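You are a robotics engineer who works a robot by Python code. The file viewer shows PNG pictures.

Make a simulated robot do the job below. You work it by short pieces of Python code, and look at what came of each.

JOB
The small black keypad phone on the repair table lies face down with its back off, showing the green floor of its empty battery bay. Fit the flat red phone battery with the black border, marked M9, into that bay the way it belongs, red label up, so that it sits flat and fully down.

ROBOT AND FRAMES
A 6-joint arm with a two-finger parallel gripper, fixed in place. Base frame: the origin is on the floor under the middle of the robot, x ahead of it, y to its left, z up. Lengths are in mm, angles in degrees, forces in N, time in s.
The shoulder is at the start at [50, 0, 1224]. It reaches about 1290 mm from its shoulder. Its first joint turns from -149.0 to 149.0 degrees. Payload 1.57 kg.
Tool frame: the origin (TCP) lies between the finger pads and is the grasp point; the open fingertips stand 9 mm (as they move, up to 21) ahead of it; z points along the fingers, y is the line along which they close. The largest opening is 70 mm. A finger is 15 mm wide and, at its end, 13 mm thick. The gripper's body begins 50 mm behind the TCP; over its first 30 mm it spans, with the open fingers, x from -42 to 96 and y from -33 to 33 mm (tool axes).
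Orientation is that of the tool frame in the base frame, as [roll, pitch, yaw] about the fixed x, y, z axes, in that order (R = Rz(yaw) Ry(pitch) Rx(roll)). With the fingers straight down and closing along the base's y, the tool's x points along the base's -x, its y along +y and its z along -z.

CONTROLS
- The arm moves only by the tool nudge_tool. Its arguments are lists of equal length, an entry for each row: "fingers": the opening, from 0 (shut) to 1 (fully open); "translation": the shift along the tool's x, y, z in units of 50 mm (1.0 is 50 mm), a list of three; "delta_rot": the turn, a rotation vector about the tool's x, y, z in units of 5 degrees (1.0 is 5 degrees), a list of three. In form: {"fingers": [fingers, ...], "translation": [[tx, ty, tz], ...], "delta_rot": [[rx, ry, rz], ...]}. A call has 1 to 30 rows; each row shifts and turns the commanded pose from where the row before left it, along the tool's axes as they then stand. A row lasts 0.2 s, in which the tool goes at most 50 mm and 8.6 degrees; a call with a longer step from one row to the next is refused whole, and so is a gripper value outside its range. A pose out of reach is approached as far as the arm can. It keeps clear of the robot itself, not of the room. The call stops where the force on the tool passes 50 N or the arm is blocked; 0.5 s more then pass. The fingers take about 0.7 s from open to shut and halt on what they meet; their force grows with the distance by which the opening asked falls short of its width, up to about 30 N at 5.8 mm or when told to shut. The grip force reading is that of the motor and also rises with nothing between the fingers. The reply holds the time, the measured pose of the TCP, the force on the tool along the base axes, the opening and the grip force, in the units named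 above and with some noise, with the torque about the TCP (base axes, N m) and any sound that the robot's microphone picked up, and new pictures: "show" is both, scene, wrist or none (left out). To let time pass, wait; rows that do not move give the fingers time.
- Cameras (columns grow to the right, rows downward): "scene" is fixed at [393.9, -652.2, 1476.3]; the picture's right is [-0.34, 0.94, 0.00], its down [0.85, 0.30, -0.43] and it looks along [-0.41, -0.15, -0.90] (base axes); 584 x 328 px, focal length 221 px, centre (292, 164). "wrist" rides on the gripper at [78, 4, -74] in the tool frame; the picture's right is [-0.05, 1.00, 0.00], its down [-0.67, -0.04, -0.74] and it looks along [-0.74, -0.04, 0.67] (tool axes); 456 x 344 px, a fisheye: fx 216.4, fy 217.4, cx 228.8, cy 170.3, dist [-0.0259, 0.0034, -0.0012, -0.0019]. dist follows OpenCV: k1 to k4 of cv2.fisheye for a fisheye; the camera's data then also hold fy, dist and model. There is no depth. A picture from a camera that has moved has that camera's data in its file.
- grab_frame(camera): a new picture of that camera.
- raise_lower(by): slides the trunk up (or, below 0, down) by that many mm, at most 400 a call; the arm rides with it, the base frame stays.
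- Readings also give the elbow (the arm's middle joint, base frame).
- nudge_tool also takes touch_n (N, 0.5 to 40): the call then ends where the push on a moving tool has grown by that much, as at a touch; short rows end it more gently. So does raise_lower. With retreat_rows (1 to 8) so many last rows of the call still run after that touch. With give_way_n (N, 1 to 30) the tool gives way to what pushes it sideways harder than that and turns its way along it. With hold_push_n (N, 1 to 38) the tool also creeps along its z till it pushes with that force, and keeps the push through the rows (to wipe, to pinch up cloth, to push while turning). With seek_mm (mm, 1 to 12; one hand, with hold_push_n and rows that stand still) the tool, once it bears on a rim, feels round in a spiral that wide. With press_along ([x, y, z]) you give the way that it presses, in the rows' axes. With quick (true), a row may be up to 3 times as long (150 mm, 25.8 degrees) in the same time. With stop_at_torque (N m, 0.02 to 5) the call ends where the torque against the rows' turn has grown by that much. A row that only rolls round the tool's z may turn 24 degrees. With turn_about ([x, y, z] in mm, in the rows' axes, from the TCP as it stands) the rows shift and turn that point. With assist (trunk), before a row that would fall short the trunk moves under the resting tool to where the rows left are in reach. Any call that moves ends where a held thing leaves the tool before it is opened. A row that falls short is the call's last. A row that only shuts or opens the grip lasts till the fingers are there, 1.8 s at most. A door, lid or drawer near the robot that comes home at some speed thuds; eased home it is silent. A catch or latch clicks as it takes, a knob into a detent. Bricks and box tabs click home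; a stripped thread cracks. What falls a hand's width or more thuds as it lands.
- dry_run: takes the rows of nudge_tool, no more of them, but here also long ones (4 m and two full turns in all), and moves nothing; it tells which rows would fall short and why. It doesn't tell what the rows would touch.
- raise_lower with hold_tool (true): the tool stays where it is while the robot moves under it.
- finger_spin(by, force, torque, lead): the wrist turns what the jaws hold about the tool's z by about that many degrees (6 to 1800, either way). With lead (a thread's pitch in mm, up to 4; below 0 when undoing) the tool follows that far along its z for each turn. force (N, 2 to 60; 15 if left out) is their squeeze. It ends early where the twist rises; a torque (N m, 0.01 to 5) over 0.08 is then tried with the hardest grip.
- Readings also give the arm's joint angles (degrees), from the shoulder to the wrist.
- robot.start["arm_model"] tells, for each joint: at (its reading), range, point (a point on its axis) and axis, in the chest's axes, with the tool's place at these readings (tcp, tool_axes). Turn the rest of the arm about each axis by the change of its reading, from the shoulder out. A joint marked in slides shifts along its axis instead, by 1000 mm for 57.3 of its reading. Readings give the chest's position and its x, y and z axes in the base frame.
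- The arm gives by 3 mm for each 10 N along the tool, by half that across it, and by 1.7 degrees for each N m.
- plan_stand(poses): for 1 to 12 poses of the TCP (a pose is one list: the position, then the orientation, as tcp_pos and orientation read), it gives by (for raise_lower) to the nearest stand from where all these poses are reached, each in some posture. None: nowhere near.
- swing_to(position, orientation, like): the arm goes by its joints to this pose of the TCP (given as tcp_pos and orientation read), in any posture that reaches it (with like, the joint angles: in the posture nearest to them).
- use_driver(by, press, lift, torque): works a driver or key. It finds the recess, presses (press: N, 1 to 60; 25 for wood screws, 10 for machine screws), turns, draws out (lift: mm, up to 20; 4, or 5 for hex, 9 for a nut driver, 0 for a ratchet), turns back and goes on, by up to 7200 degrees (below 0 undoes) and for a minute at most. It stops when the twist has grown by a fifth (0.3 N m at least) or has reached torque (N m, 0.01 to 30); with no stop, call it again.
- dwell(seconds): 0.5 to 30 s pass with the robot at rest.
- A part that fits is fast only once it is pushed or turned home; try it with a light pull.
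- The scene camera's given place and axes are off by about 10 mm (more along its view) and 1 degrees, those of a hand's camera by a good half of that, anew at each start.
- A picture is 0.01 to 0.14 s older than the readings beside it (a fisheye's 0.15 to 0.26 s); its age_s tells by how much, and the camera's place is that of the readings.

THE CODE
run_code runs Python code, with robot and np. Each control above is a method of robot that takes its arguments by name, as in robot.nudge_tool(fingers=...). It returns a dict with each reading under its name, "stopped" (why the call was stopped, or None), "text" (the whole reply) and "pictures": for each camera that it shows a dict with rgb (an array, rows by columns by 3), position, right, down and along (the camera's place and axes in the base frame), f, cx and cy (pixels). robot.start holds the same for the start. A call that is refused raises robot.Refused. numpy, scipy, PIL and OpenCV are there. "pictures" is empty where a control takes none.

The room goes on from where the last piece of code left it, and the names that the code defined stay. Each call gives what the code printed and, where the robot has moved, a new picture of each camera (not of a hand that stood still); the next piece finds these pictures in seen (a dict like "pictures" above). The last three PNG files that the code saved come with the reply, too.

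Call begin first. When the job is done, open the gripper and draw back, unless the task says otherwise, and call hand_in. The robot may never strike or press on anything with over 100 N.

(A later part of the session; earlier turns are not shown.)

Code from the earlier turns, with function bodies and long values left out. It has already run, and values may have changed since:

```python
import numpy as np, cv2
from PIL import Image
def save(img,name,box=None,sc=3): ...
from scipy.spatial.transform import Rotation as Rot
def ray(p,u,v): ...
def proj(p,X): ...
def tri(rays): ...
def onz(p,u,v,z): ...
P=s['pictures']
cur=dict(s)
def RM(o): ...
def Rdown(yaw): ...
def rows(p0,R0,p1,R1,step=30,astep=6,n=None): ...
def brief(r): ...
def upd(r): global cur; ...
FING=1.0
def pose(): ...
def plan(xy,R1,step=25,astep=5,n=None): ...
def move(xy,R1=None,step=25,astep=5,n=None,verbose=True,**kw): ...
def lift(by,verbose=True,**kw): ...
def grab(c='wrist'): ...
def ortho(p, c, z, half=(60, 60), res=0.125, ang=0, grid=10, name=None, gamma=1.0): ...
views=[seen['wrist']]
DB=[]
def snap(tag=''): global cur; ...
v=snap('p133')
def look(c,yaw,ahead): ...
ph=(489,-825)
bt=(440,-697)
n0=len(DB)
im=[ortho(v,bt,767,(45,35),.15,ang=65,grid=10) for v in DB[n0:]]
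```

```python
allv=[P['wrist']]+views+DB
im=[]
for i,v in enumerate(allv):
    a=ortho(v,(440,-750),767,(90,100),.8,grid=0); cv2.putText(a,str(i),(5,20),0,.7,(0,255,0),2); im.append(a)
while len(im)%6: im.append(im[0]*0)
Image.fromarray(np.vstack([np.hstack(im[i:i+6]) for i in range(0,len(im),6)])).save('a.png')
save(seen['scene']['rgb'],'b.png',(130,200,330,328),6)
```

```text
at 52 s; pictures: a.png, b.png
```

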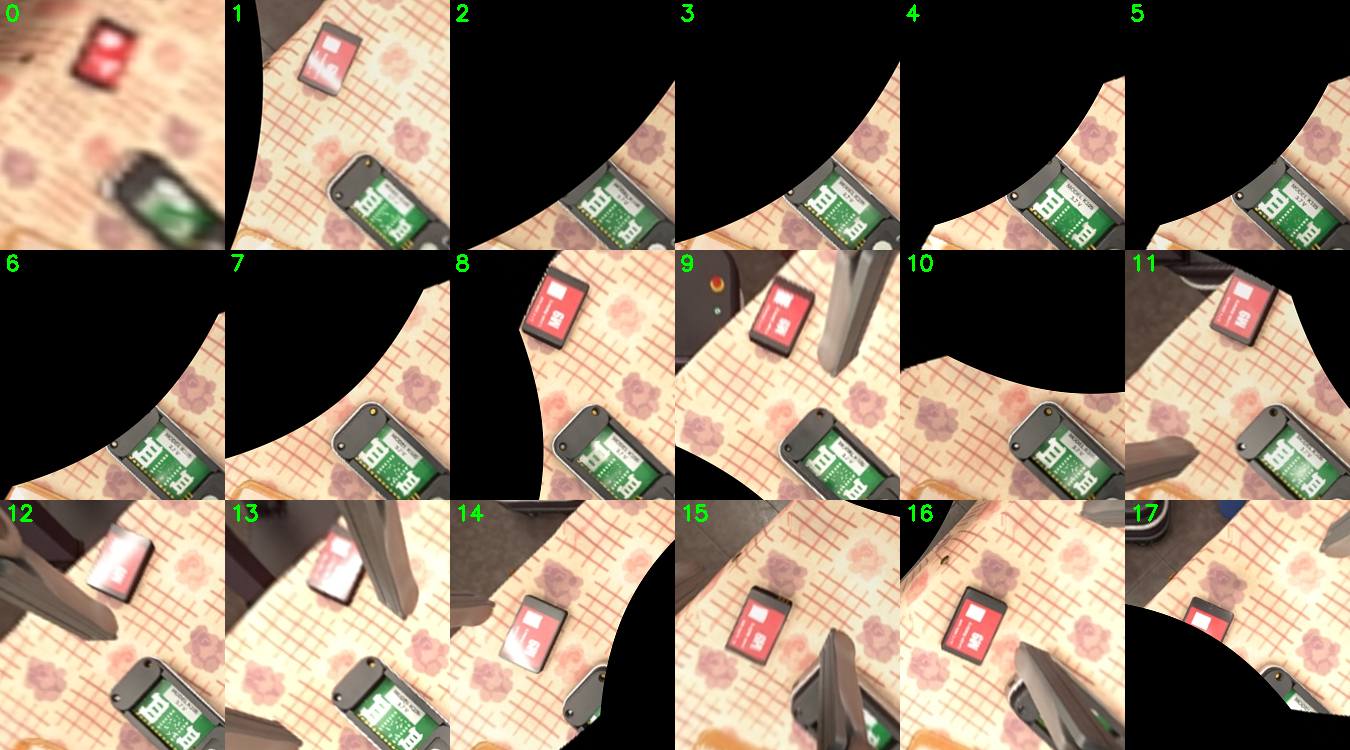

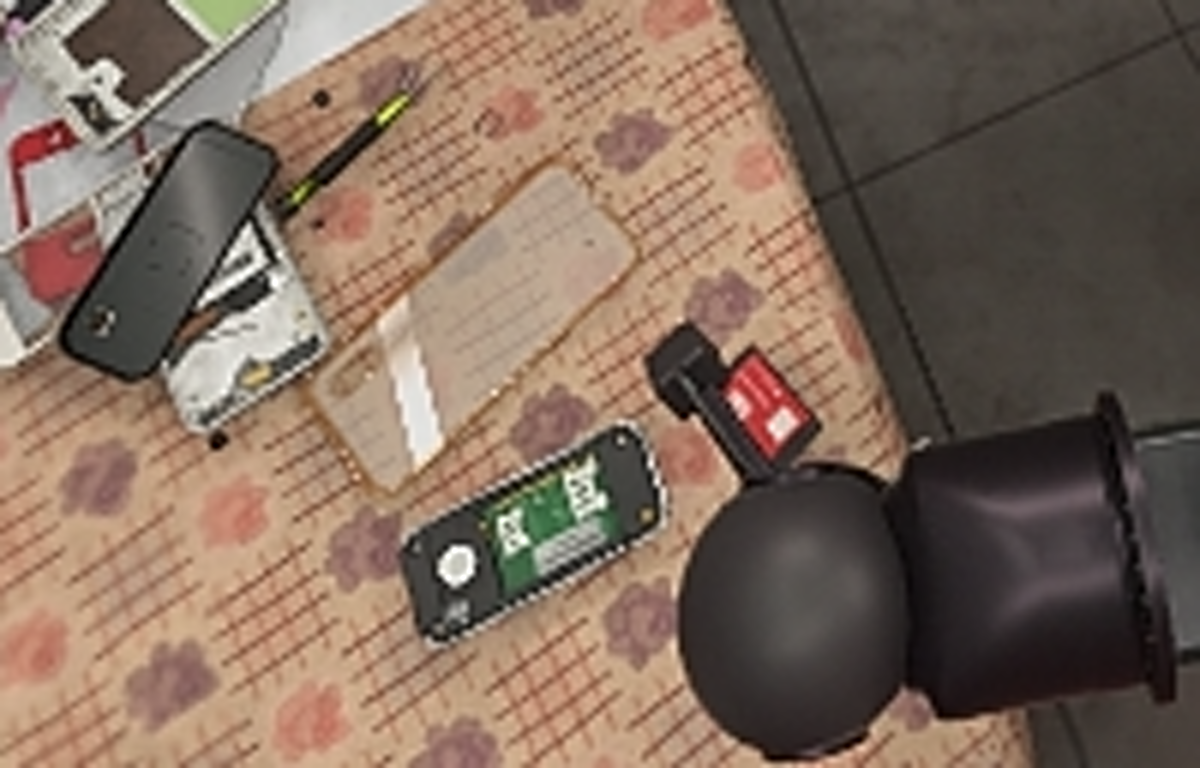

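```python
bt=(414,-752)
n1=len(DB)
for yaw in [245,155,65]:
    look(bt,yaw,5)
brief(cur)
im=[ortho(v,bt,767,(40,28),.12,ang=65,grid=10) for v in DB[n1:]+[DB[n0]]]
Image.fromarray(np.vstack([np.hstack(im[i:i+2]) for i in (0,2)])).save('a.png')
# static mask
mask=np.zeros((344,456),np.uint8)
cv2.circle(mask,(229,170),222,255,-1)
cv2.fillPoly(mask,[np.array([(130,143),(165,140),(170,170),(155,225),(185,260),(275,258),(305,222),(295,165),(300,135),(335,138),(368,200),(345,260),(345,344),(118,344),(120,260),(98,205)])],0)
mask[:2]=0
Image.fromarray((DB[-1]['rgb']*(0.4+0.6*(mask[...,None]>0))).astype(np.uint8)).save('b.png')
```

```text
{'clock': 62.7, 'tcp_pos': [411.5, -756.0, 811.4], 'orientation': [-179.8, -0.3, 64.9], 'ft_force': [-0.2, -0.3, 1.5], 'moment': [0.0, 0.04, 0.01], 'opening': 69.7, 'grip_force': 0.0, 'joint angles': [64.4, 0.0, 10.4, 10.2, 0.1, -90.5, 50.7], 'trunk travel left (down, up)': [-494.0, 476.0], 'stopped': None}
at 63 s; pictures: scene, wrist, a.png, b.png
```

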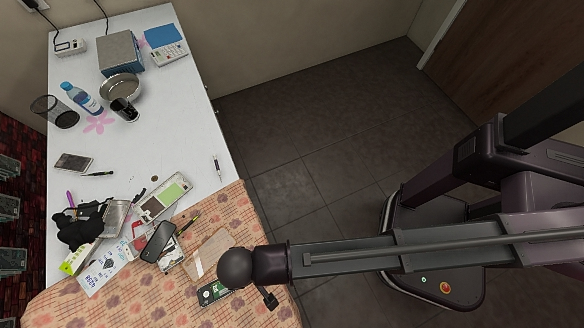

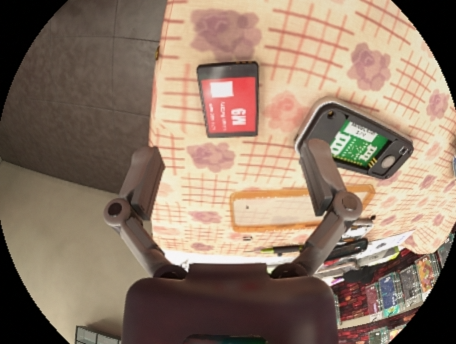

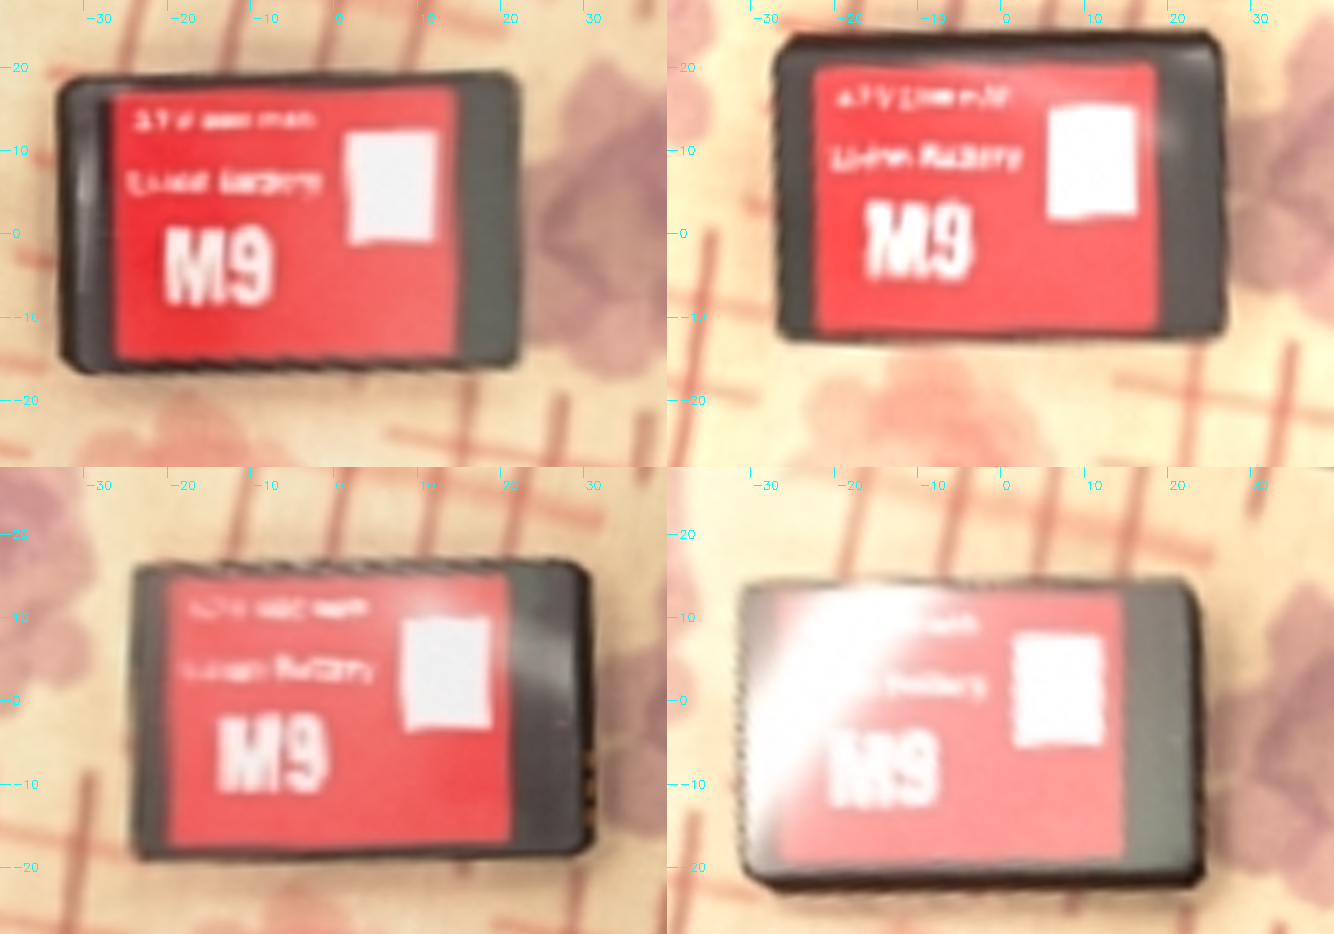

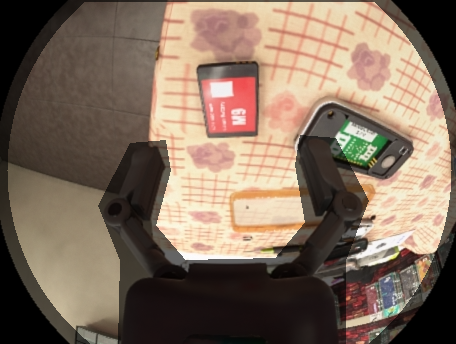

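```python
from scipy.optimize import least_squares
from scipy.sparse import lil_matrix
import time
t0=time.time()
def orthomask(p,c,z,half,res):
    q=dict(p);q['rgb']=np.repeat(mask[...,None],3,2)
    return ortho(q,c,z,half,res,grid=0)[...,0]>250
C0=(480,-790);HF=(130,130);RS=.3;Z0=768
sift=cv2.SIFT_create(contrastThreshold=0.02)
F=[]
for v in DB:
    g=ortho(v,C0,Z0,HF,RS,grid=0)[...,1]
    m=cv2.erode(orthomask(v,C0,Z0,HF,RS).astype(np.uint8),np.ones((15,15),np.uint8))
    kp,de=sift.detectAndCompute(g,m)
    xy=np.array([[C0[0]-HF[0]+k.pt[0]*RS,C0[1]+HF[1]-k.pt[1]*RS] for k in kp])
    ok=np.linalg.norm(xy-v['position'][:2],axis=1)<170
    ok&=np.array([k.size for k in kp])<25
    xy=xy[ok];de=de[ok]
    F.append((xy,de,proj(v,np.c_[xy,np.full(len(xy),Z0)]),np.array([k.angle for k in kp])[ok]))
pairs=[]
for i in range(len(DB)):
  for j in range(i+1,len(DB)):
    a,b=F[i],F[j]
    dxy=np.linalg.norm(a[0][:,None]-b[0][None],axis=2)
    da=np.abs((a[3][:,None]-b[3][None]+180)%360-180)
    dd=np.sqrt(np.maximum((a[1]**2).sum(1)[:,None]+(b[1]**2).sum(1)[None]-2*a[1]@b[1].T,0))
    dd[(dxy>14)|(da>20)]=1e4
    for k in range(len(dd)):
        o=np.argsort(dd[k])[:2]
        if dd[k,o[0]]<200 and dd[k,o[0]]<0.7*dd[k,o[1]] and np.argmin(dd[:,o[0]])==k:
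            pairs.append((i,j,*a[2][k],*b[2][o[0]]))
pairs=np.array(pairs);print(len(pairs),[len(f[0]) for f in F],time.time()-t0)
CAMP=np.mean([v['R'].T@(v['position']-v['tcp']) for v in DB],0)
CAMR=Rot.from_matrix([v['R'].T@np.stack([v['right'],v['down'],v['along']],1) for v in DB]).mean().as_matrix()
print(CAMP,CAMR)
def camray(uv):
    p=DB[0];x=(uv[:,0]-p['cx'])/p['f']; y=(uv[:,1]-p['cy'])/p['fy']
    td=np.hypot(x,y); th=td.copy(); k=p['dist']
    for i in range(20): th=td/(1+k[0]*th**2+k[1]*th**4+k[2]*th**6+k[3]*th**8)
    return np.stack([x/td*np.sin(th),y/td*np.sin(th),np.cos(th)],1)
I=pairs[:,0].astype(int);J=pairs[:,1].astype(int);da=camray(pairs[:,2:4]);db=camray(pairs[:,4:6])
NV=len(DB)
def cams(x):
    cp=CAMP+x[:3];cr=Rot.from_rotvec(np.radians(x[3:6])).as_matrix()@CAMR
    e=x[6:].reshape(-1,6)
    Rs=Rot.from_rotvec(np.radians(e[:,3:])).as_matrix()@np.array([v['R'] for v in DB[:NV]])
    ps=np.array([v['tcp'] for v in DB[:NV]])+e[:,:3]
    return ps+Rs@cp,Rs@cr
def pts(x):
    O,Rc=cams(x)
    a=np.einsum('nij,nj->ni',Rc[I],da);b=np.einsum('nij,nj->ni',Rc[J],db)
    n=np.cross(a,b);nn=np.linalg.norm(n,axis=1);w=O[J]-O[I]
    ta=np.einsum('ni,ni->n',np.cross(w,b),n)/nn**2
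    return (w*n).sum(1)/nn, O[I]+a*ta[:,None], nn
def res(x):
    d,X,nn=pts(x)
    return np.r_[np.sign(d)*np.sqrt(np.log1p((d/.3)**2))*0.7, x[:3]/4, x[3:6]/.6, (x[6:].reshape(-1,6)/[.2,.2,.2,.08,.08,.08]).ravel()]
sol=least_squares(res,np.zeros(6+6*NV))
X0=sol.x
print(X0[:6].round(2));print(X0[6:].reshape(-1,6).round(2))
d,X,nn=pts(X0);print(np.median(abs(d)),np.median(abs(pts(X0*0)[0])),time.time()-t0)
g=(abs(d)<.4)&(nn>.35)
h,e=np.histogram(X[g,2],np.arange(755,790,.5));print([(a,b) for a,b in zip(e,h) if b>3])
```

```text
17504 [1407, 1448, 1480, 1281, 1413, 1409, 1374, 1466, 1448, 782, 878, 963, 883, 1116, 980, 1164] 24.94323229789734
[ 78.39130605   4.25664347 -73.2257911 ] [[-5.33985883e-02 -6.66182120e-01 -7.43874972e-01]
 [ 9.98573098e-01 -3.51776388e-02 -4.01783645e-02]
 [ 5.98343010e-04 -7.44959003e-01  6.67109980e-01]]
[-5.01  0.2  -0.04  0.32 -0.5   0.48]
[[-0.1   0.15  0.39  0.01  0.01 -0.06]
 [-0.48  0.34  0.13 -0.01  0.02 -0.06]
 [-0.16 -0.09 -0.87 -0.05  0.08  0.04]
 [-0.27 -0.41 -1.01 -0.03  0.06 -0.01]
 [ 0.12 -1.04  0.28  0.04 -0.05  0.03]
 [-0.33  0.37  0.57 -0.03  0.09 -0.07]
 [ 0.83  0.69  0.32 -0.07 -0.05 -0.04]
 [-0.03 -0.48  0.59 -0.01 -0.08  0.06]
 [ 0.34  0.95 -0.22 -0.02 -0.01  0.07]
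 [-0.36  0.32 -0.17  0.12  0.02  0.06]
 [ 0.31 -0.91 -1.05 -0.03 -0.12 -0.04]
 [ 0.08 -0.34 -0.02 -0.01  0.05  0.08]
 [ 0.16  0.66  0.48  0.03 -0.1   0.  ]
 [-0.83  0.25 -0.21  0.07  0.1   0.05]
 [ 0.49  0.26 -0.32  0.15 -0.09 -0.04]
 [ 0.24 -0.73  1.11  0.03  0.07 -0.09]]
0.09576314886813847 1.9226360912831675 32.80153489112854
[(np.float64(765.0), np.int64(38)), (np.float64(765.5), np.int64(321)), (np.float64(766.0), np.int64(4664)), (np.float64(766.5), np.int64(3115)), (np.float64(767.0), np.int64(503)), (np.float64(767.5), np.int64(283)), (np.float64(768.0), np.int64(162)), (np.float64(768.5), np.int64(23)), (np.float64(769.0), np.int64(6)), (np.float64(770.5), np.int64(4)), (np.float64(771.0), np.int64(14)), (np.float64(771.5), np.int64(34)), (np.float64(772.0), np.int64(21)), (np.float64(772.5), np.int64(25)), (np.float64(773.0), np.int64(523)), (np.float64(773.5), np.int64(744)), (np.float64(774.0), np.int64(94)), (np.float64(774.5), np.int64(6)), (np.float64(775.0), np.int64(9)), (np.float64(775.5), np.int64(5)), (np.float64(777.0), np.int64(4)), (np.float64(778.0), np.int64(5)), (np.float64(778.5), np.int64(10)), (np.float64(779.0), np.int64(13)), (np.float64(779.5), np.int64(7)), (np.float64(780.0), np.int64(4))]
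at 63 s; pictures: none, as the robot has not moved
```

```python
O,Rc=cams(X0)
for i,v in enumerate(DB):
    print(i,(v['R'].T@(v['position']-v['tcp'])).round(2),(v['position']-v['tcp']-v['R']@CAMP).round(2),X0[6:].reshape(-1,6)[i].round(2), v['j'])
def corr(i):
    q=dict(DB[i]);q['position']=O[i];q['right'],q['down'],q['along']=Rc[i].T;return q
CV=[corr(i) for i in range(NV)]
import matplotlib; matplotlib.use('Agg'); import matplotlib.pyplot as plt
plt.figure(figsize=(12,11));plt.scatter(X[g,0],X[g,1],c=X[g,2],s=6,vmin=765,vmax=781,cmap='turbo');plt.colorbar();plt.axis('equal');plt.savefig('a.png');plt.close()
im=[ortho(CV[i],ph,773.5,(45,30),.14,ang=-44,grid=10) for i in (0,3,4,5,6,8)]
Image.fromarray(np.vstack([np.hstack(im[i:i+2]) for i in (0,2,4)])).save('b.png')
```

```text
0 [ 77.71   4.   -73.88] [ 0.27 -0.68  0.65] [-0.1   0.15  0.39  0.01  0.01 -0.06] [61.7, 0.0, 14.0, 13.6, 0.1, -90.3, -14.7]
1 [ 78.75   3.46 -72.98] [-0.83 -0.28 -0.25] [-0.48  0.34  0.13 -0.01  0.02 -0.06] [61.7, 0.0, 14.0, 13.6, 0.1, -90.3, -14.7]
2 [ 78.36   3.82 -71.97] [-0.29 -0.32 -1.26] [-0.16 -0.09 -0.87 -0.05  0.08  0.04] [61.9, 0.0, 13.2, 12.8, 0.0, -89.9, -14.9]
3 [ 80.23   2.93 -72.66] [-1.84 -1.33 -0.57] [-0.27 -0.41 -1.01 -0.03  0.06 -0.01] [61.5, 0.0, 13.4, 12.9, -0.1, -90.1, -61.4]
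4 [ 80.81   2.74 -73.05] [-0.64 -2.78 -0.17] [ 0.12 -1.04  0.28  0.04 -0.05  0.03] [61.4, 0.0, 13.2, 12.7, -0.1, -90.0, -106.4]
5 [ 78.     3.63 -73.8 ] [-0.63 -0.39  0.57] [-0.33  0.37  0.57 -0.03  0.09 -0.07] [62.3, 0.0, 13.5, 13.1, 0.0, -89.7, 27.6]
6 [ 79.33   4.71 -73.35] [0.99 0.34 0.12] [ 0.83  0.69  0.32 -0.07 -0.05 -0.04] [62.6, 0.0, 13.3, 12.9, 0.0, -90.2, 72.7]
7 [ 77.5    5.16 -73.28] [-0.89 -0.9   0.06] [-0.03 -0.48  0.59 -0.01 -0.08  0.06] [62.4, 0.0, 13.1, 12.7, -0.1, -89.8, 117.5]
8 [ 77.79   4.43 -74.29] [-0.58  0.25  1.07] [ 0.34  0.95 -0.22 -0.02 -0.01  0.07] [62.2, 0.0, 13.0, 12.6, -0.1, -89.9, 157.4]
9 [ 77.02   4.15 -72.56] [-1.19  0.68 -0.67] [-0.36  0.32 -0.17  0.12  0.02  0.06] [61.2, 0.0, 9.1, 8.7, 0.0, -89.9, 144.0]
10 [ 76.81   4.92 -72.17] [-0.07 -1.71 -1.05] [ 0.31 -0.91 -1.05 -0.03 -0.12 -0.04] [61.4, 0.0, 9.5, 9.1, 0.2, -90.0, 53.7]
11 [ 78.59   4.15 -73.12] [-0.23 -0.01 -0.1 ] [ 0.08 -0.34 -0.02 -0.01  0.05  0.08] [60.4, 0.0, 9.5, 9.2, 0.1, -90.0, -35.4]
12 [ 78.67   4.87 -73.85] [-0.67  0.01  0.63] [ 0.16  0.66  0.48  0.03 -0.1   0.  ] [60.2, 0.0, 9.1, 8.8, 0.1, -90.3, -125.3]
13 [ 78.65   5.47 -73.05] [-1.21  0.27 -0.18] [-0.83  0.25 -0.21  0.07  0.1   0.05] [63.9, 0.0, 10.2, 9.9, 0.0, -89.8, -129.0]
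14 [ 78.53   4.41 -72.79] [-0.06  0.19 -0.44] [ 0.49  0.26 -0.32  0.15 -0.09 -0.04] [64.1, 0.0, 10.4, 10.1, 0.0, -89.8, -39.1]
15 [ 77.51   5.25 -74.81] [ 0.52 -1.23  1.58] [ 0.24 -0.73  1.11  0.03  0.07 -0.09] [64.4, 0.0, 10.4, 10.2, 0.1, -90.5, 50.7]
Traceback (most recent call last):
  File "code14", line 8, in <module>
    import matplotlib; matplotlib.use('Agg'); import matplotlib.pyplot as plt
    ^^^^^^^^^^^^^^^^^
ModuleNotFoundError: No module named 'matplotlib'
at 63 s; pictures: none, as the robot has not moved
```

```python
for k in range(6):
    r=robot.dwell(seconds=0.5);gr=robot.grab_frame(camera='wrist');v=gr['pictures']['wrist']
    print(r['tcp_pos'],r['orientation'],r['ft_force'],v['position'],v['along'],[k for k in gr if k not in('pictures','text','stopped')])
    if k==0: ref=np.float32(v['rgb'][:140,100:400,1])
    else: print('   shift',np.round(cv2.phaseCorrelate(ref,np.float32(v['rgb'][:140,100:400,1]))[0],2))
upd(r)
im=[ortho(CV[i],ph,773.5,(45,30),.14,ang=-44,grid=10) for i in (0,3,4,5,6,8)]
Image.fromarray(np.vstack([np.hstack(im[i:i+2]) for i in (0,2,4)])).save('b.png')
```

```text
[411.5, -756.0, 811.4] [-179.8, -0.3, 64.9] [0.4, 0.4, -0.3] [ 449.2 -688.5  886.6] [-0.3527 -0.6523 -0.671 ] ['taken']
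[411.5, -756.1, 811.4] [-179.8, -0.3, 64.9] [0.3, 0.5, -0.2] [ 449.2 -688.5  886.6] [-0.3527 -0.6523 -0.671 ] ['taken']
   shift [-0.01 -0.02]
[411.5, -756.1, 811.4] [-179.8, -0.3, 64.9] [0.1, 0.2, -0.7] [ 449.2 -688.5  886.6] [-0.3527 -0.6523 -0.671 ] ['taken']
   shift [-0.04  0.01]
[411.5, -756.1, 811.4] [-179.8, -0.3, 64.9] [-0.4, 0.6, -0.1] [ 449.2 -688.5  886.6] [-0.3527 -0.6523 -0.671 ] ['taken']
   shift [-0.01 -0.03]
[411.5, -756.0, 811.4] [-179.8, -0.3, 64.9] [0.1, -1.0, 0.3] [ 449.2 -688.5  886.6] [-0.3527 -0.6523 -0.671 ] ['taken']
   shift [0.   0.02]
[411.5, -756.1, 811.4] [-179.8, -0.3, 64.9] [1.2, -0.6, 0.8] [ 449.2 -688.5  886.6] [-0.3527 -0.6523 -0.671 ] ['taken']
   shift [-0.01 -0.01]
at 66 s; pictures: scene, wrist, b.png
```

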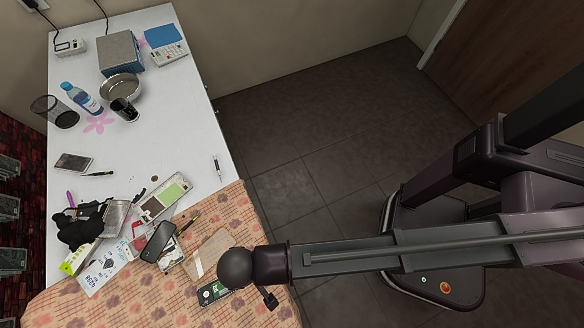

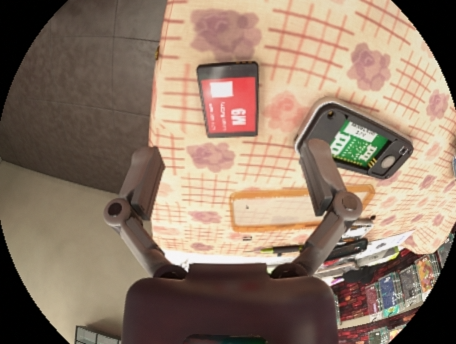

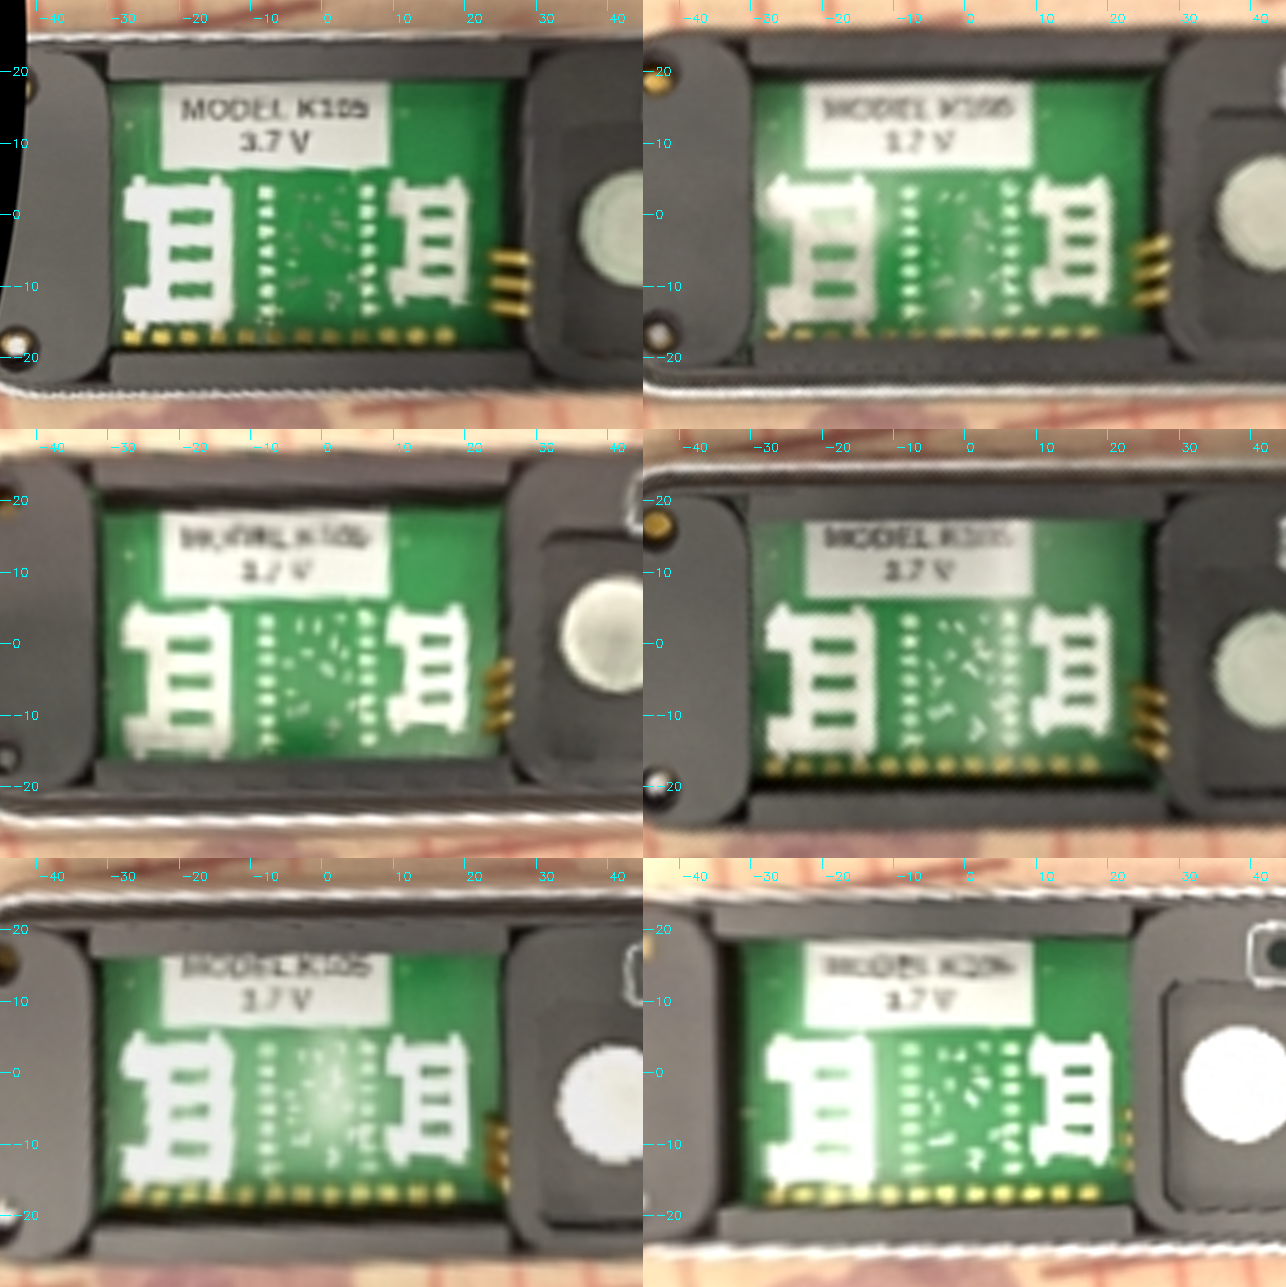

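```python
aP=np.radians(-44);eu=np.array([np.cos(aP),np.sin(aP),0]);ev=np.array([-np.sin(aP),np.cos(aP),0])
def toP(X): X=np.asarray(X,float)-[ph[0],ph[1],0]; return np.stack([X@eu,X@ev,X[...,2]],-1)
def fromP(q): q=np.asarray(q,float); return np.array([ph[0],ph[1],0])+q[...,0:1]*eu+q[...,1:2]*ev+q[...,2:3]*np.array([0,0,1.])
for i in range(9): print(i,toP(O[i]).round(1))
Q=toP(X[g])
for nm,(u0,u1,v0,v1) in dict(floor=(-28,22,-17,17),top=(28,62,-22,22),rear=(-56,-33,-22,22)).items():
    m=(Q[:,0]>u0)&(Q[:,0]<u1)&(Q[:,1]>v0)&(Q[:,1]<v1)
    print(nm,m.sum(),np.percentile(Q[m,2],[10,30,50,70,90]).round(2))
    if nm=='floor':
        m&=abs(Q[:,2]-773.5)<1; print(np.linalg.lstsq(np.c_[Q[m,:2],np.ones(m.sum())],Q[m,2],rcond=None)[0])
m=abs(X[g,2]-766.4)<.8
print('cloth',np.linalg.lstsq(np.c_[X[g][m,:2]-ph,np.ones(m.sum())],X[g][m,2],rcond=None)[0])
im=[ortho(CV[i],fromP([25,-9,0]),773.5,(12,12),.055,ang=-44,grid=2,gamma=.7) for i in (0,2,3,4,5,6,7,8,15)]
Image.fromarray(np.vstack([np.hstack(im[i:i+3]) for i in (0,3,6)])).save('a.png')
im=[ortho(CV[i],bt,771.5,(35,25),.11,ang=65,grid=5,gamma=.8) for i in (13,14,15,9)]
Image.fromarray(np.vstack([np.hstack(im[i:i+2]) for i in (0,2)])).save('b.png')
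```

```text
0 [-47.1   4.8 876.8]
1 [-47.2   4.7 901.5]
2 [-73.4   9.2 900.9]
3 [-48.8 -41.1 901.3]
4 [ -5.5 -64.1 900.9]
5 [-40.5  48.2 900.6]
6 [  5.2  62.6 901.5]
7 [ 48.4  41.8 901.4]
8 [6.440e+01 1.000e-01 9.012e+02]
floor 1359 [773.26 773.44 773.6  773.75 773.95]
[ 2.46640024e-04 -6.77122877e-03  7.73593940e+02]
top 20 [778.23 778.98 779.31 779.92 780.42]
rear 13 [766.12 770.67 778.77 779.23 781.  ]
cloth [-2.45140040e-04  1.13937261e-03  7.66411878e+02]
at 66 s; pictures: a.png, b.png
```

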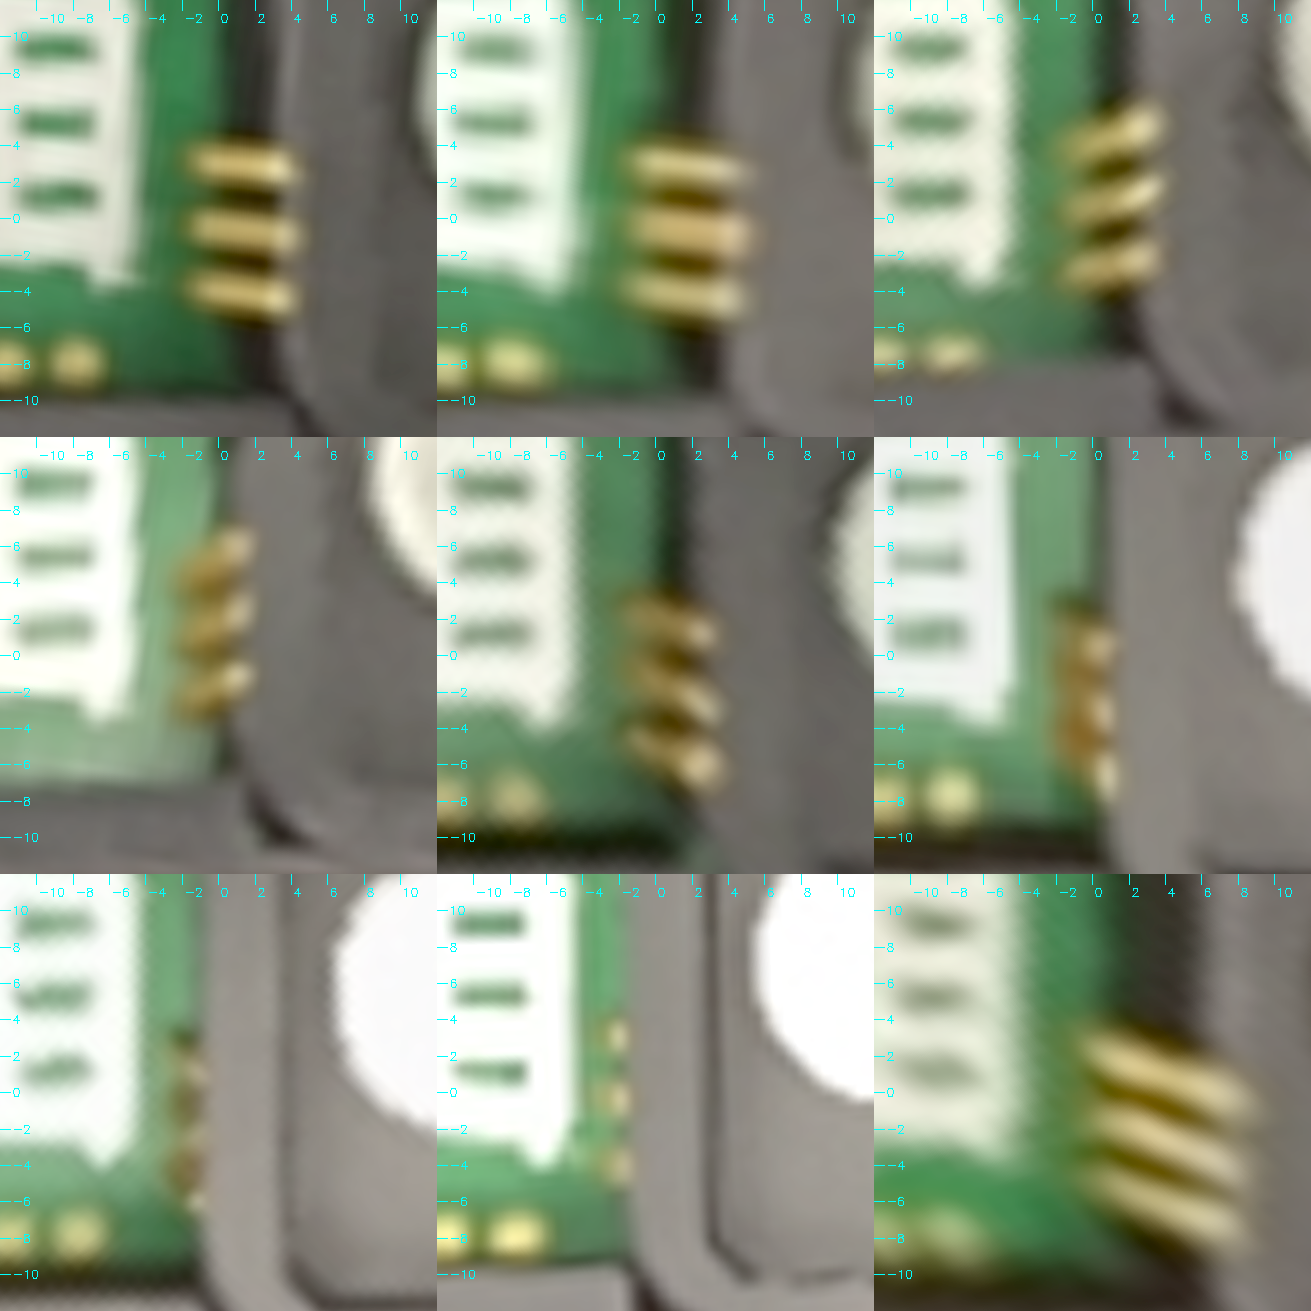

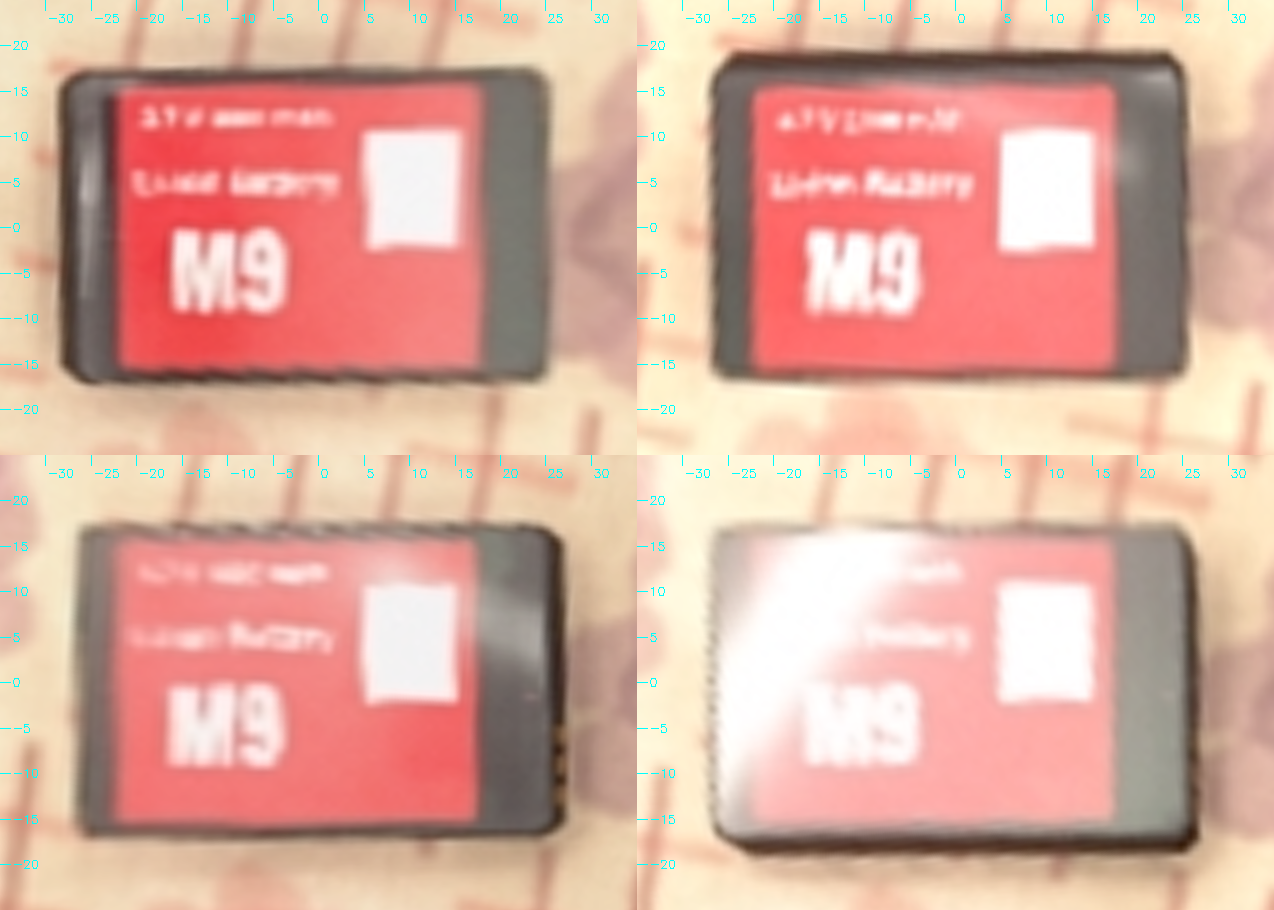

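```python
# map: 3D points + descriptors
from collections import defaultdict
acc=defaultdict(list)
for n in np.where(g)[0]:
    acc[(I[n],round(pairs[n,2],3),round(pairs[n,3],3))].append(X[n])
    acc[(J[n],round(pairs[n,4],3),round(pairs[n,5],3))].append(X[n])
MX=[];MD=[];MA=[]
for i in range(NV):
    for k in range(len(F[i][0])):
        key=(i,round(F[i][2][k,0],3),round(F[i][2][k,1],3))
        if len(acc.get(key,[]))>=2:
            MX.append(np.median(acc[key],0));MD.append(F[i][1][k]);MA.append(F[i][3][k])
MX=np.array(MX);MD=np.array(MD);MA=np.array(MA);print(len(MX))
CP=CAMP+X0[:3];CR=Rot.from_rotvec(np.radians(X0[3:6])).as_matrix()@CAMR
def setcam(v,o,R):
    q=dict(v);q['position']=np.array(o);q['right'],q['down'],q['along']=R.T;return q
def camR(v): return np.stack([v['right'],v['down'],v['along']],1)
def locate(v,verbose=True):
    o0=v['tcp']+v['R']@CP;R0=v['R']@CR
    q=setcam(v,o0,R0)
    gI=ortho(q,C0,Z0,HF,RS,grid=0)[...,1]
    kp,de=sift.detectAndCompute(gI,None)
    xy=np.array([[C0[0]-HF[0]+k.pt[0]*RS,C0[1]+HF[1]-k.pt[1]*RS] for k in kp]);an=np.array([k.angle for k in kp])
    uv=proj(q,np.c_[xy,np.full(len(xy),Z0)])
    mu=proj(q,MX)
    dd=np.sqrt(np.maximum((de**2).sum(1)[:,None]+(MD**2).sum(1)[None]-2*de@MD.T,0))
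    dd[(np.linalg.norm(uv[:,None]-mu[None],axis=2)>9)|(np.abs((an[:,None]-MA[None]+180)%360-180)>20)]=1e4
    b=dd.argmin(1);ok=dd.min(1)<170
    uv=uv[ok];XX=MX[b[ok]]
    cl=XX[:,2]<767.3
    def f(x,m):
        qq=setcam(v,o0+x[:3],Rot.from_rotvec(np.radians(x[3:])).as_matrix()@R0)
        return (proj(qq,XX[m])-uv[m])
    so=least_squares(lambda x:np.r_[f(x,cl).ravel(),x[:3]*.1,x[3:]*.5],np.zeros(6),loss='cauchy',f_scale=.4)
    x=so.x;o=o0+x[:3];R=Rot.from_rotvec(np.radians(x[3:])).as_matrix()@R0
    q=setcam(v,o,R);q['Rv']=R@CR.T;q['tv']=o-q['Rv']@CP
    e=np.linalg.norm(f(x,cl),axis=1)
    pm=(XX[:,2]>772.8)&(np.abs(toP(XX)[:,1])<24)&(np.abs(toP(XX)[:,0])<65)
    if verbose: print('loc n',cl.sum(),'inl',(e<.7).sum(),'tv',q['tv'].round(2),'P',toP(q['tv']).round(2),'rpy',Rot.from_matrix(q['Rv']).as_euler('xyz',degrees=True).round(2),'read',v['tcp'],'phone pts',pm.sum(),np.median(f(x,pm),0).round(2) if pm.sum() else '')
    return q
def grip(w,n=3):
    global FING
    FING=w/70
    r=upd(robot.nudge_tool(fingers=[FING]*n,translation=[[0,0,0]]*n,delta_rot=[[0,0,0]]*n));brief(r);return r
move((465,-715),Rdown(245))
grip(34)
q=locate(snap())
lift(-18)
q=locate(snap())
```

```text
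7192
!! clock: 70.8
tcp_pos: [447.6, -729.8, 812.0]
orientation: [-179.6, 0.0, -53.8]
ft_force: [0.5, -0.2, -0.3]
moment: [0.01, -0.04, 0.04]
opening: 69.7
grip_force: 0.0
joint angles: [61.5, 0.0, 10.2, 10.0, 0.3, -90.2, 172.4]
elbow: [400.4, -640.9, 998.7]
out of reach, approached as far as the arm can: row 25 (row 25: joint 6 at its end (1 is at the shoulder); short by 4.0 mm and 6.0 degrees)
joints allow a turn about the tool's z of: [0.0, -340.0]
trunk travel left (down, up): [-494.0, 476.0]
chest position: [0.1, -0.2, 998.9]
chest axes: [[1.0, 0.0, 0.0002], [0.0, 1.0, 0.0001], [-0.0002, -0.0001, 1.0]]
{'clock': 70.8, 'tcp_pos': [447.6, -729.8, 812.0], 'orientation': [-179.6, 0.0, -53.8], 'ft_force': [0.5, -0.2, -0.3], 'moment': [0.01, -0.04, 0.04], 'opening': 69.7, 'grip_force': 0.0, 'joint angles': [61.5, 0.0, 10.2, 10.0, 0.3, -90.2, 172.4], 'trunk travel left (down, up)': [-494.0, 476.0], 'stopped': None}
{'clock': 72.4, 'tcp_pos': [447.5, -729.8, 812.0], 'orientation': [-179.6, 0.0, -53.8], 'ft_force': [-0.2, -0.1, -0.4], 'moment': [-0.01, -0.02, 0.01], 'opening': 33.7, 'grip_force': 0.1, 'joint angles': [61.5, 0.0, 10.2, 10.0, 0.3, -90.2, 172.3], 'trunk travel left (down, up)': [-494.0, 476.0], 'stopped': None}
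loc n 463 inl 455 tv [ 446.47 -729.46  812.7 ] P [-96.96  39.18 812.7 ] rpy [-1.7963e+02  1.3000e-01 -5.3890e+01] read [ 447.5 -729.8  812. ] phone pts 0 
{'clock': 73.7, 'tcp_pos': [446.9, -729.0, 793.8], 'orientation': [-179.6, 0.0, -53.8], 'ft_force': [0.0, -0.1, -0.5], 'moment': [-0.03, 0.01, 0.02], 'opening': 33.7, 'grip_force': 0.0, 'joint angles': [61.5, 0.0, 10.2, 9.9, 0.3, -90.2, 172.3], 'trunk travel left (down, up)': [-476.0, 494.0], 'stopped': None}
loc n 420 inl 404 tv [ 446.24 -729.45  794.69] P [-97.13  39.03 794.69] rpy [-1.7963e+02  1.1000e-01 -5.3890e+01] read [ 446.3 -730.1  795.1] phone pts 0
at 74 s; pictures: scene, wrist
```

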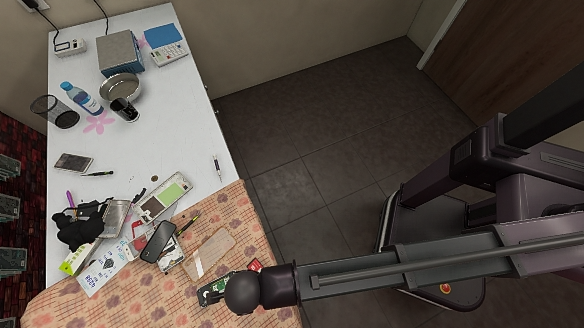

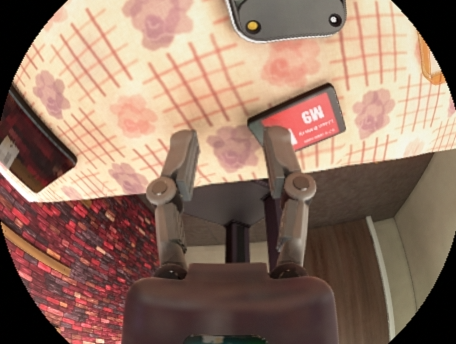

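```python
lift(20,False)
move((455,-725),Rdown(60),verbose=False)
move((460,-720),Rdown(160),verbose=False)
move((465,-715),Rdown(245))
q=locate(snap())
lift(-22,False)
q=locate(snap())
print(robot.dwell(seconds=1)['ft_force'])
```

```text
{'clock': 88.4, 'tcp_pos': [465.9, -713.6, 815.2], 'orientation': [179.9, 0.1, -114.8], 'ft_force': [-0.2, -0.9, 0.2], 'moment': [0.0, -0.02, 0.0], 'opening': 33.7, 'grip_force': 0.1, 'joint angles': [59.8, 0.0, 10.1, 9.9, 0.1, -90.2, -125.0], 'trunk travel left (down, up)': [-496.0, 474.0], 'stopped': None}
loc n 501 inl 491 tv [ 466.69 -714.97  814.45] P [-92.48  63.65 814.45] rpy [ 179.87    0.21 -114.9 ] read [ 465.9 -713.6  815.2] phone pts 9 [-0.27 -0.02]
loc n 476 inl 454 tv [ 466.47 -714.98  793.37] P [-92.63  63.49 793.37] rpy [ 179.8     0.19 -114.92] read [ 465.6 -715.7  793.2] phone pts 9 [-0.18  0.  ]
[-0.2, 1.1, 0.9]
at 91 s; pictures: scene, wrist
```

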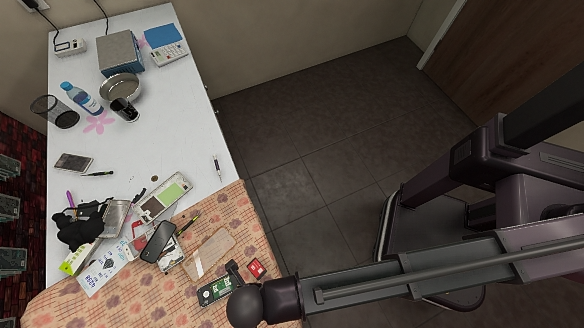

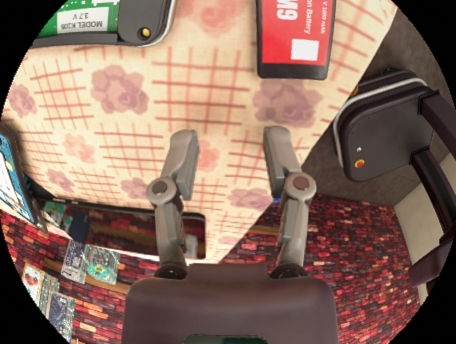

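```python
def fz(t=1.0):
    r=upd(robot.dwell(seconds=t));return np.array(r['ft_force']),np.array(r['moment'])
for k in range(16):
    r=lift(-1,False)
    f,m=fz()
    v=dict(grab());v['tcp']=np.array(cur['tcp_pos']);v['R']=RM(cur['orientation'])
    q=locate(v,False)
    print(k,q['tv'].round(2),cur['tcp_pos'],f,m,cur['trunk travel left (down, up)'],cur['chest position'])
    if f[2]>4: break
```

```text
0 [ 466.33 -714.92  791.59] [466.6, -715.3, 791.8] [-0.1  0.9  0.6] [0.02 0.04 0.03] [-473.0, 497.0] [0.3, -0.5, 977.1]
1 [ 466.27 -714.93  790.39] [465.5, -714.4, 789.5] [-0.2  0.6  0.2] [0.   0.02 0.  ] [-472.0, 498.0] [0.4, -1.5, 975.5]
2 [ 466.1  -714.99  789.37] [466.9, -714.5, 789.7] [0.4 0.1 0.8] [-0.03  0.01  0.02] [-471.0, 499.0] [0.1, -1.4, 974.1]
3 [ 466.11 -714.98  789.36] [466.9, -714.5, 789.7] [0.4 0.  0.3] [-0.01  0.    0.01] [-470.0, 500.0] [0.1, -1.4, 974.1]
4 [ 466.05 -715.01  788.2 ] [465.5, -716.2, 787.3] [-1.   0.4  0.4] [ 0.01 -0.02 -0.02] [-469.0, 501.0] [-0.8, 0.7, 974.5]
5 [ 466.28 -714.89  786.58] [466.0, -715.7, 786.0] [0.  0.1 0.6] [0.   0.03 0.  ] [-468.0, 502.0] [-1.5, -0.8, 973.0]
6 [ 466.15 -714.95  785.44] [466.1, -715.7, 785.3] [-0.1 -0.7  0.4] [-0.01  0.02 -0.01] [-467.0, 503.0] [-0.3, 0.7, 971.4]
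7 [ 466.16 -714.93  785.45] [466.1, -715.7, 785.3] [-0.8  0.9 -0.4] [0.   0.01 0.01] [-466.0, 504.0] [-0.3, 0.7, 971.4]
8 [ 466.05 -714.89  783.69] [466.0, -714.6, 783.2] [0.2 0.3 0.1] [ 0.01 -0.02 -0.02] [-465.0, 505.0] [-1.0, -0.3, 971.0]
9 [ 465.9  -714.96  782.62] [466.8, -714.6, 782.5] [-0.7 -0.1  0.4] [ 0.01 -0.01  0.02] [-464.0, 506.0] [-1.0, 0.2, 969.4]
10 [ 466.16 -714.8   781.5 ] [467.5, -713.8, 781.2] [-0.6  0.2  0.2] [ 0.   -0.01  0.01] [-463.0, 507.0] [0.2, 0.3, 967.5]
11 [ 466.12 -714.8   781.41] [467.4, -713.9, 781.2] [0.9 0.3 0.3] [0.   0.01 0.  ] [-462.0, 508.0] [0.2, 0.3, 967.5]
12 [ 465.87 -714.71  780.34] [465.4, -714.7, 780.0] [ 0.4 -0.8  7.7] [0.   0.   0.01] [-461.0, 509.0] [-1.2, 1.5, 965.2]
at 112 s; pictures: scene, wrist
```

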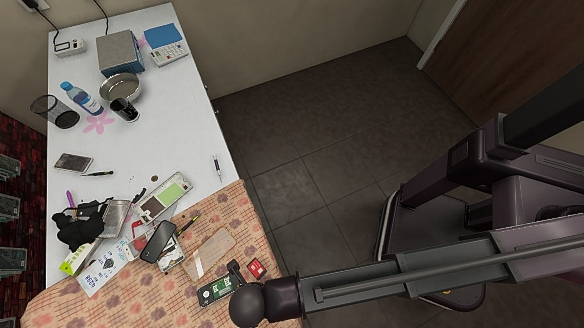

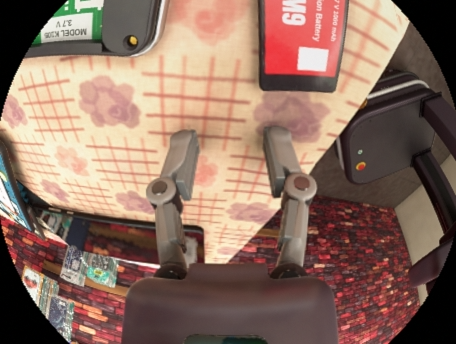

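```python
qt=q
ortho(qt,qt['tv'],766.4,(35,35),.07,ang=65.08,grid=5,name='a.png')
lift(25)
grip(46)
move((414,-753),Rdown(245.2))
q=locate(snap())
ortho(q,bt,771.8,(40,35),.08,ang=65,grid=5,name='b.png')
```

```text
{'clock': 112.7, 'tcp_pos': [467.1, -714.3, 805.2], 'orientation': [180.0, 0.2, -114.9], 'ft_force': [0.3, 0.2, -0.2], 'moment': [0.05, 0.01, -0.02], 'opening': 33.6, 'grip_force': 0.2, 'joint angles': [59.8, 0.0, 10.0, 9.9, 0.1, -90.2, -124.9], 'trunk travel left (down, up)': [-486.0, 484.0], 'stopped': None}
{'clock': 113.7, 'tcp_pos': [466.0, -714.8, 805.8], 'orientation': [180.0, 0.2, -114.9], 'ft_force': [0.5, -0.6, -1.2], 'moment': [-0.01, 0.02, 0.01], 'opening': 45.2, 'grip_force': 0.0, 'joint angles': [59.8, 0.0, 10.0, 9.9, 0.1, -90.2, -124.9], 'trunk travel left (down, up)': [-486.0, 484.0], 'stopped': None}
{'clock': 114.6, 'tcp_pos': [413.8, -753.8, 804.8], 'orientation': [180.0, 0.3, -114.9], 'ft_force': [0.7, -0.1, 0.1], 'moment': [0.0, 0.01, 0.03], 'opening': 45.2, 'grip_force': 0.0, 'joint angles': [64.2, 0.0, 10.3, 10.2, 0.2, -90.2, -129.3], 'trunk travel left (down, up)': [-486.0, 484.0], 'stopped': None}
loc n 305 inl 283 tv [ 414.73 -752.81  805.13] P [-1.0357e+02  3.4000e-01  8.0513e+02] rpy [ 1.7980e+02  1.3000e-01 -1.1487e+02] read [ 413.9 -753.6  804.8] phone pts 91 [ 0.05 -0.1 ]
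at 115 s; pictures: scene, wrist, a.png, b.png
```

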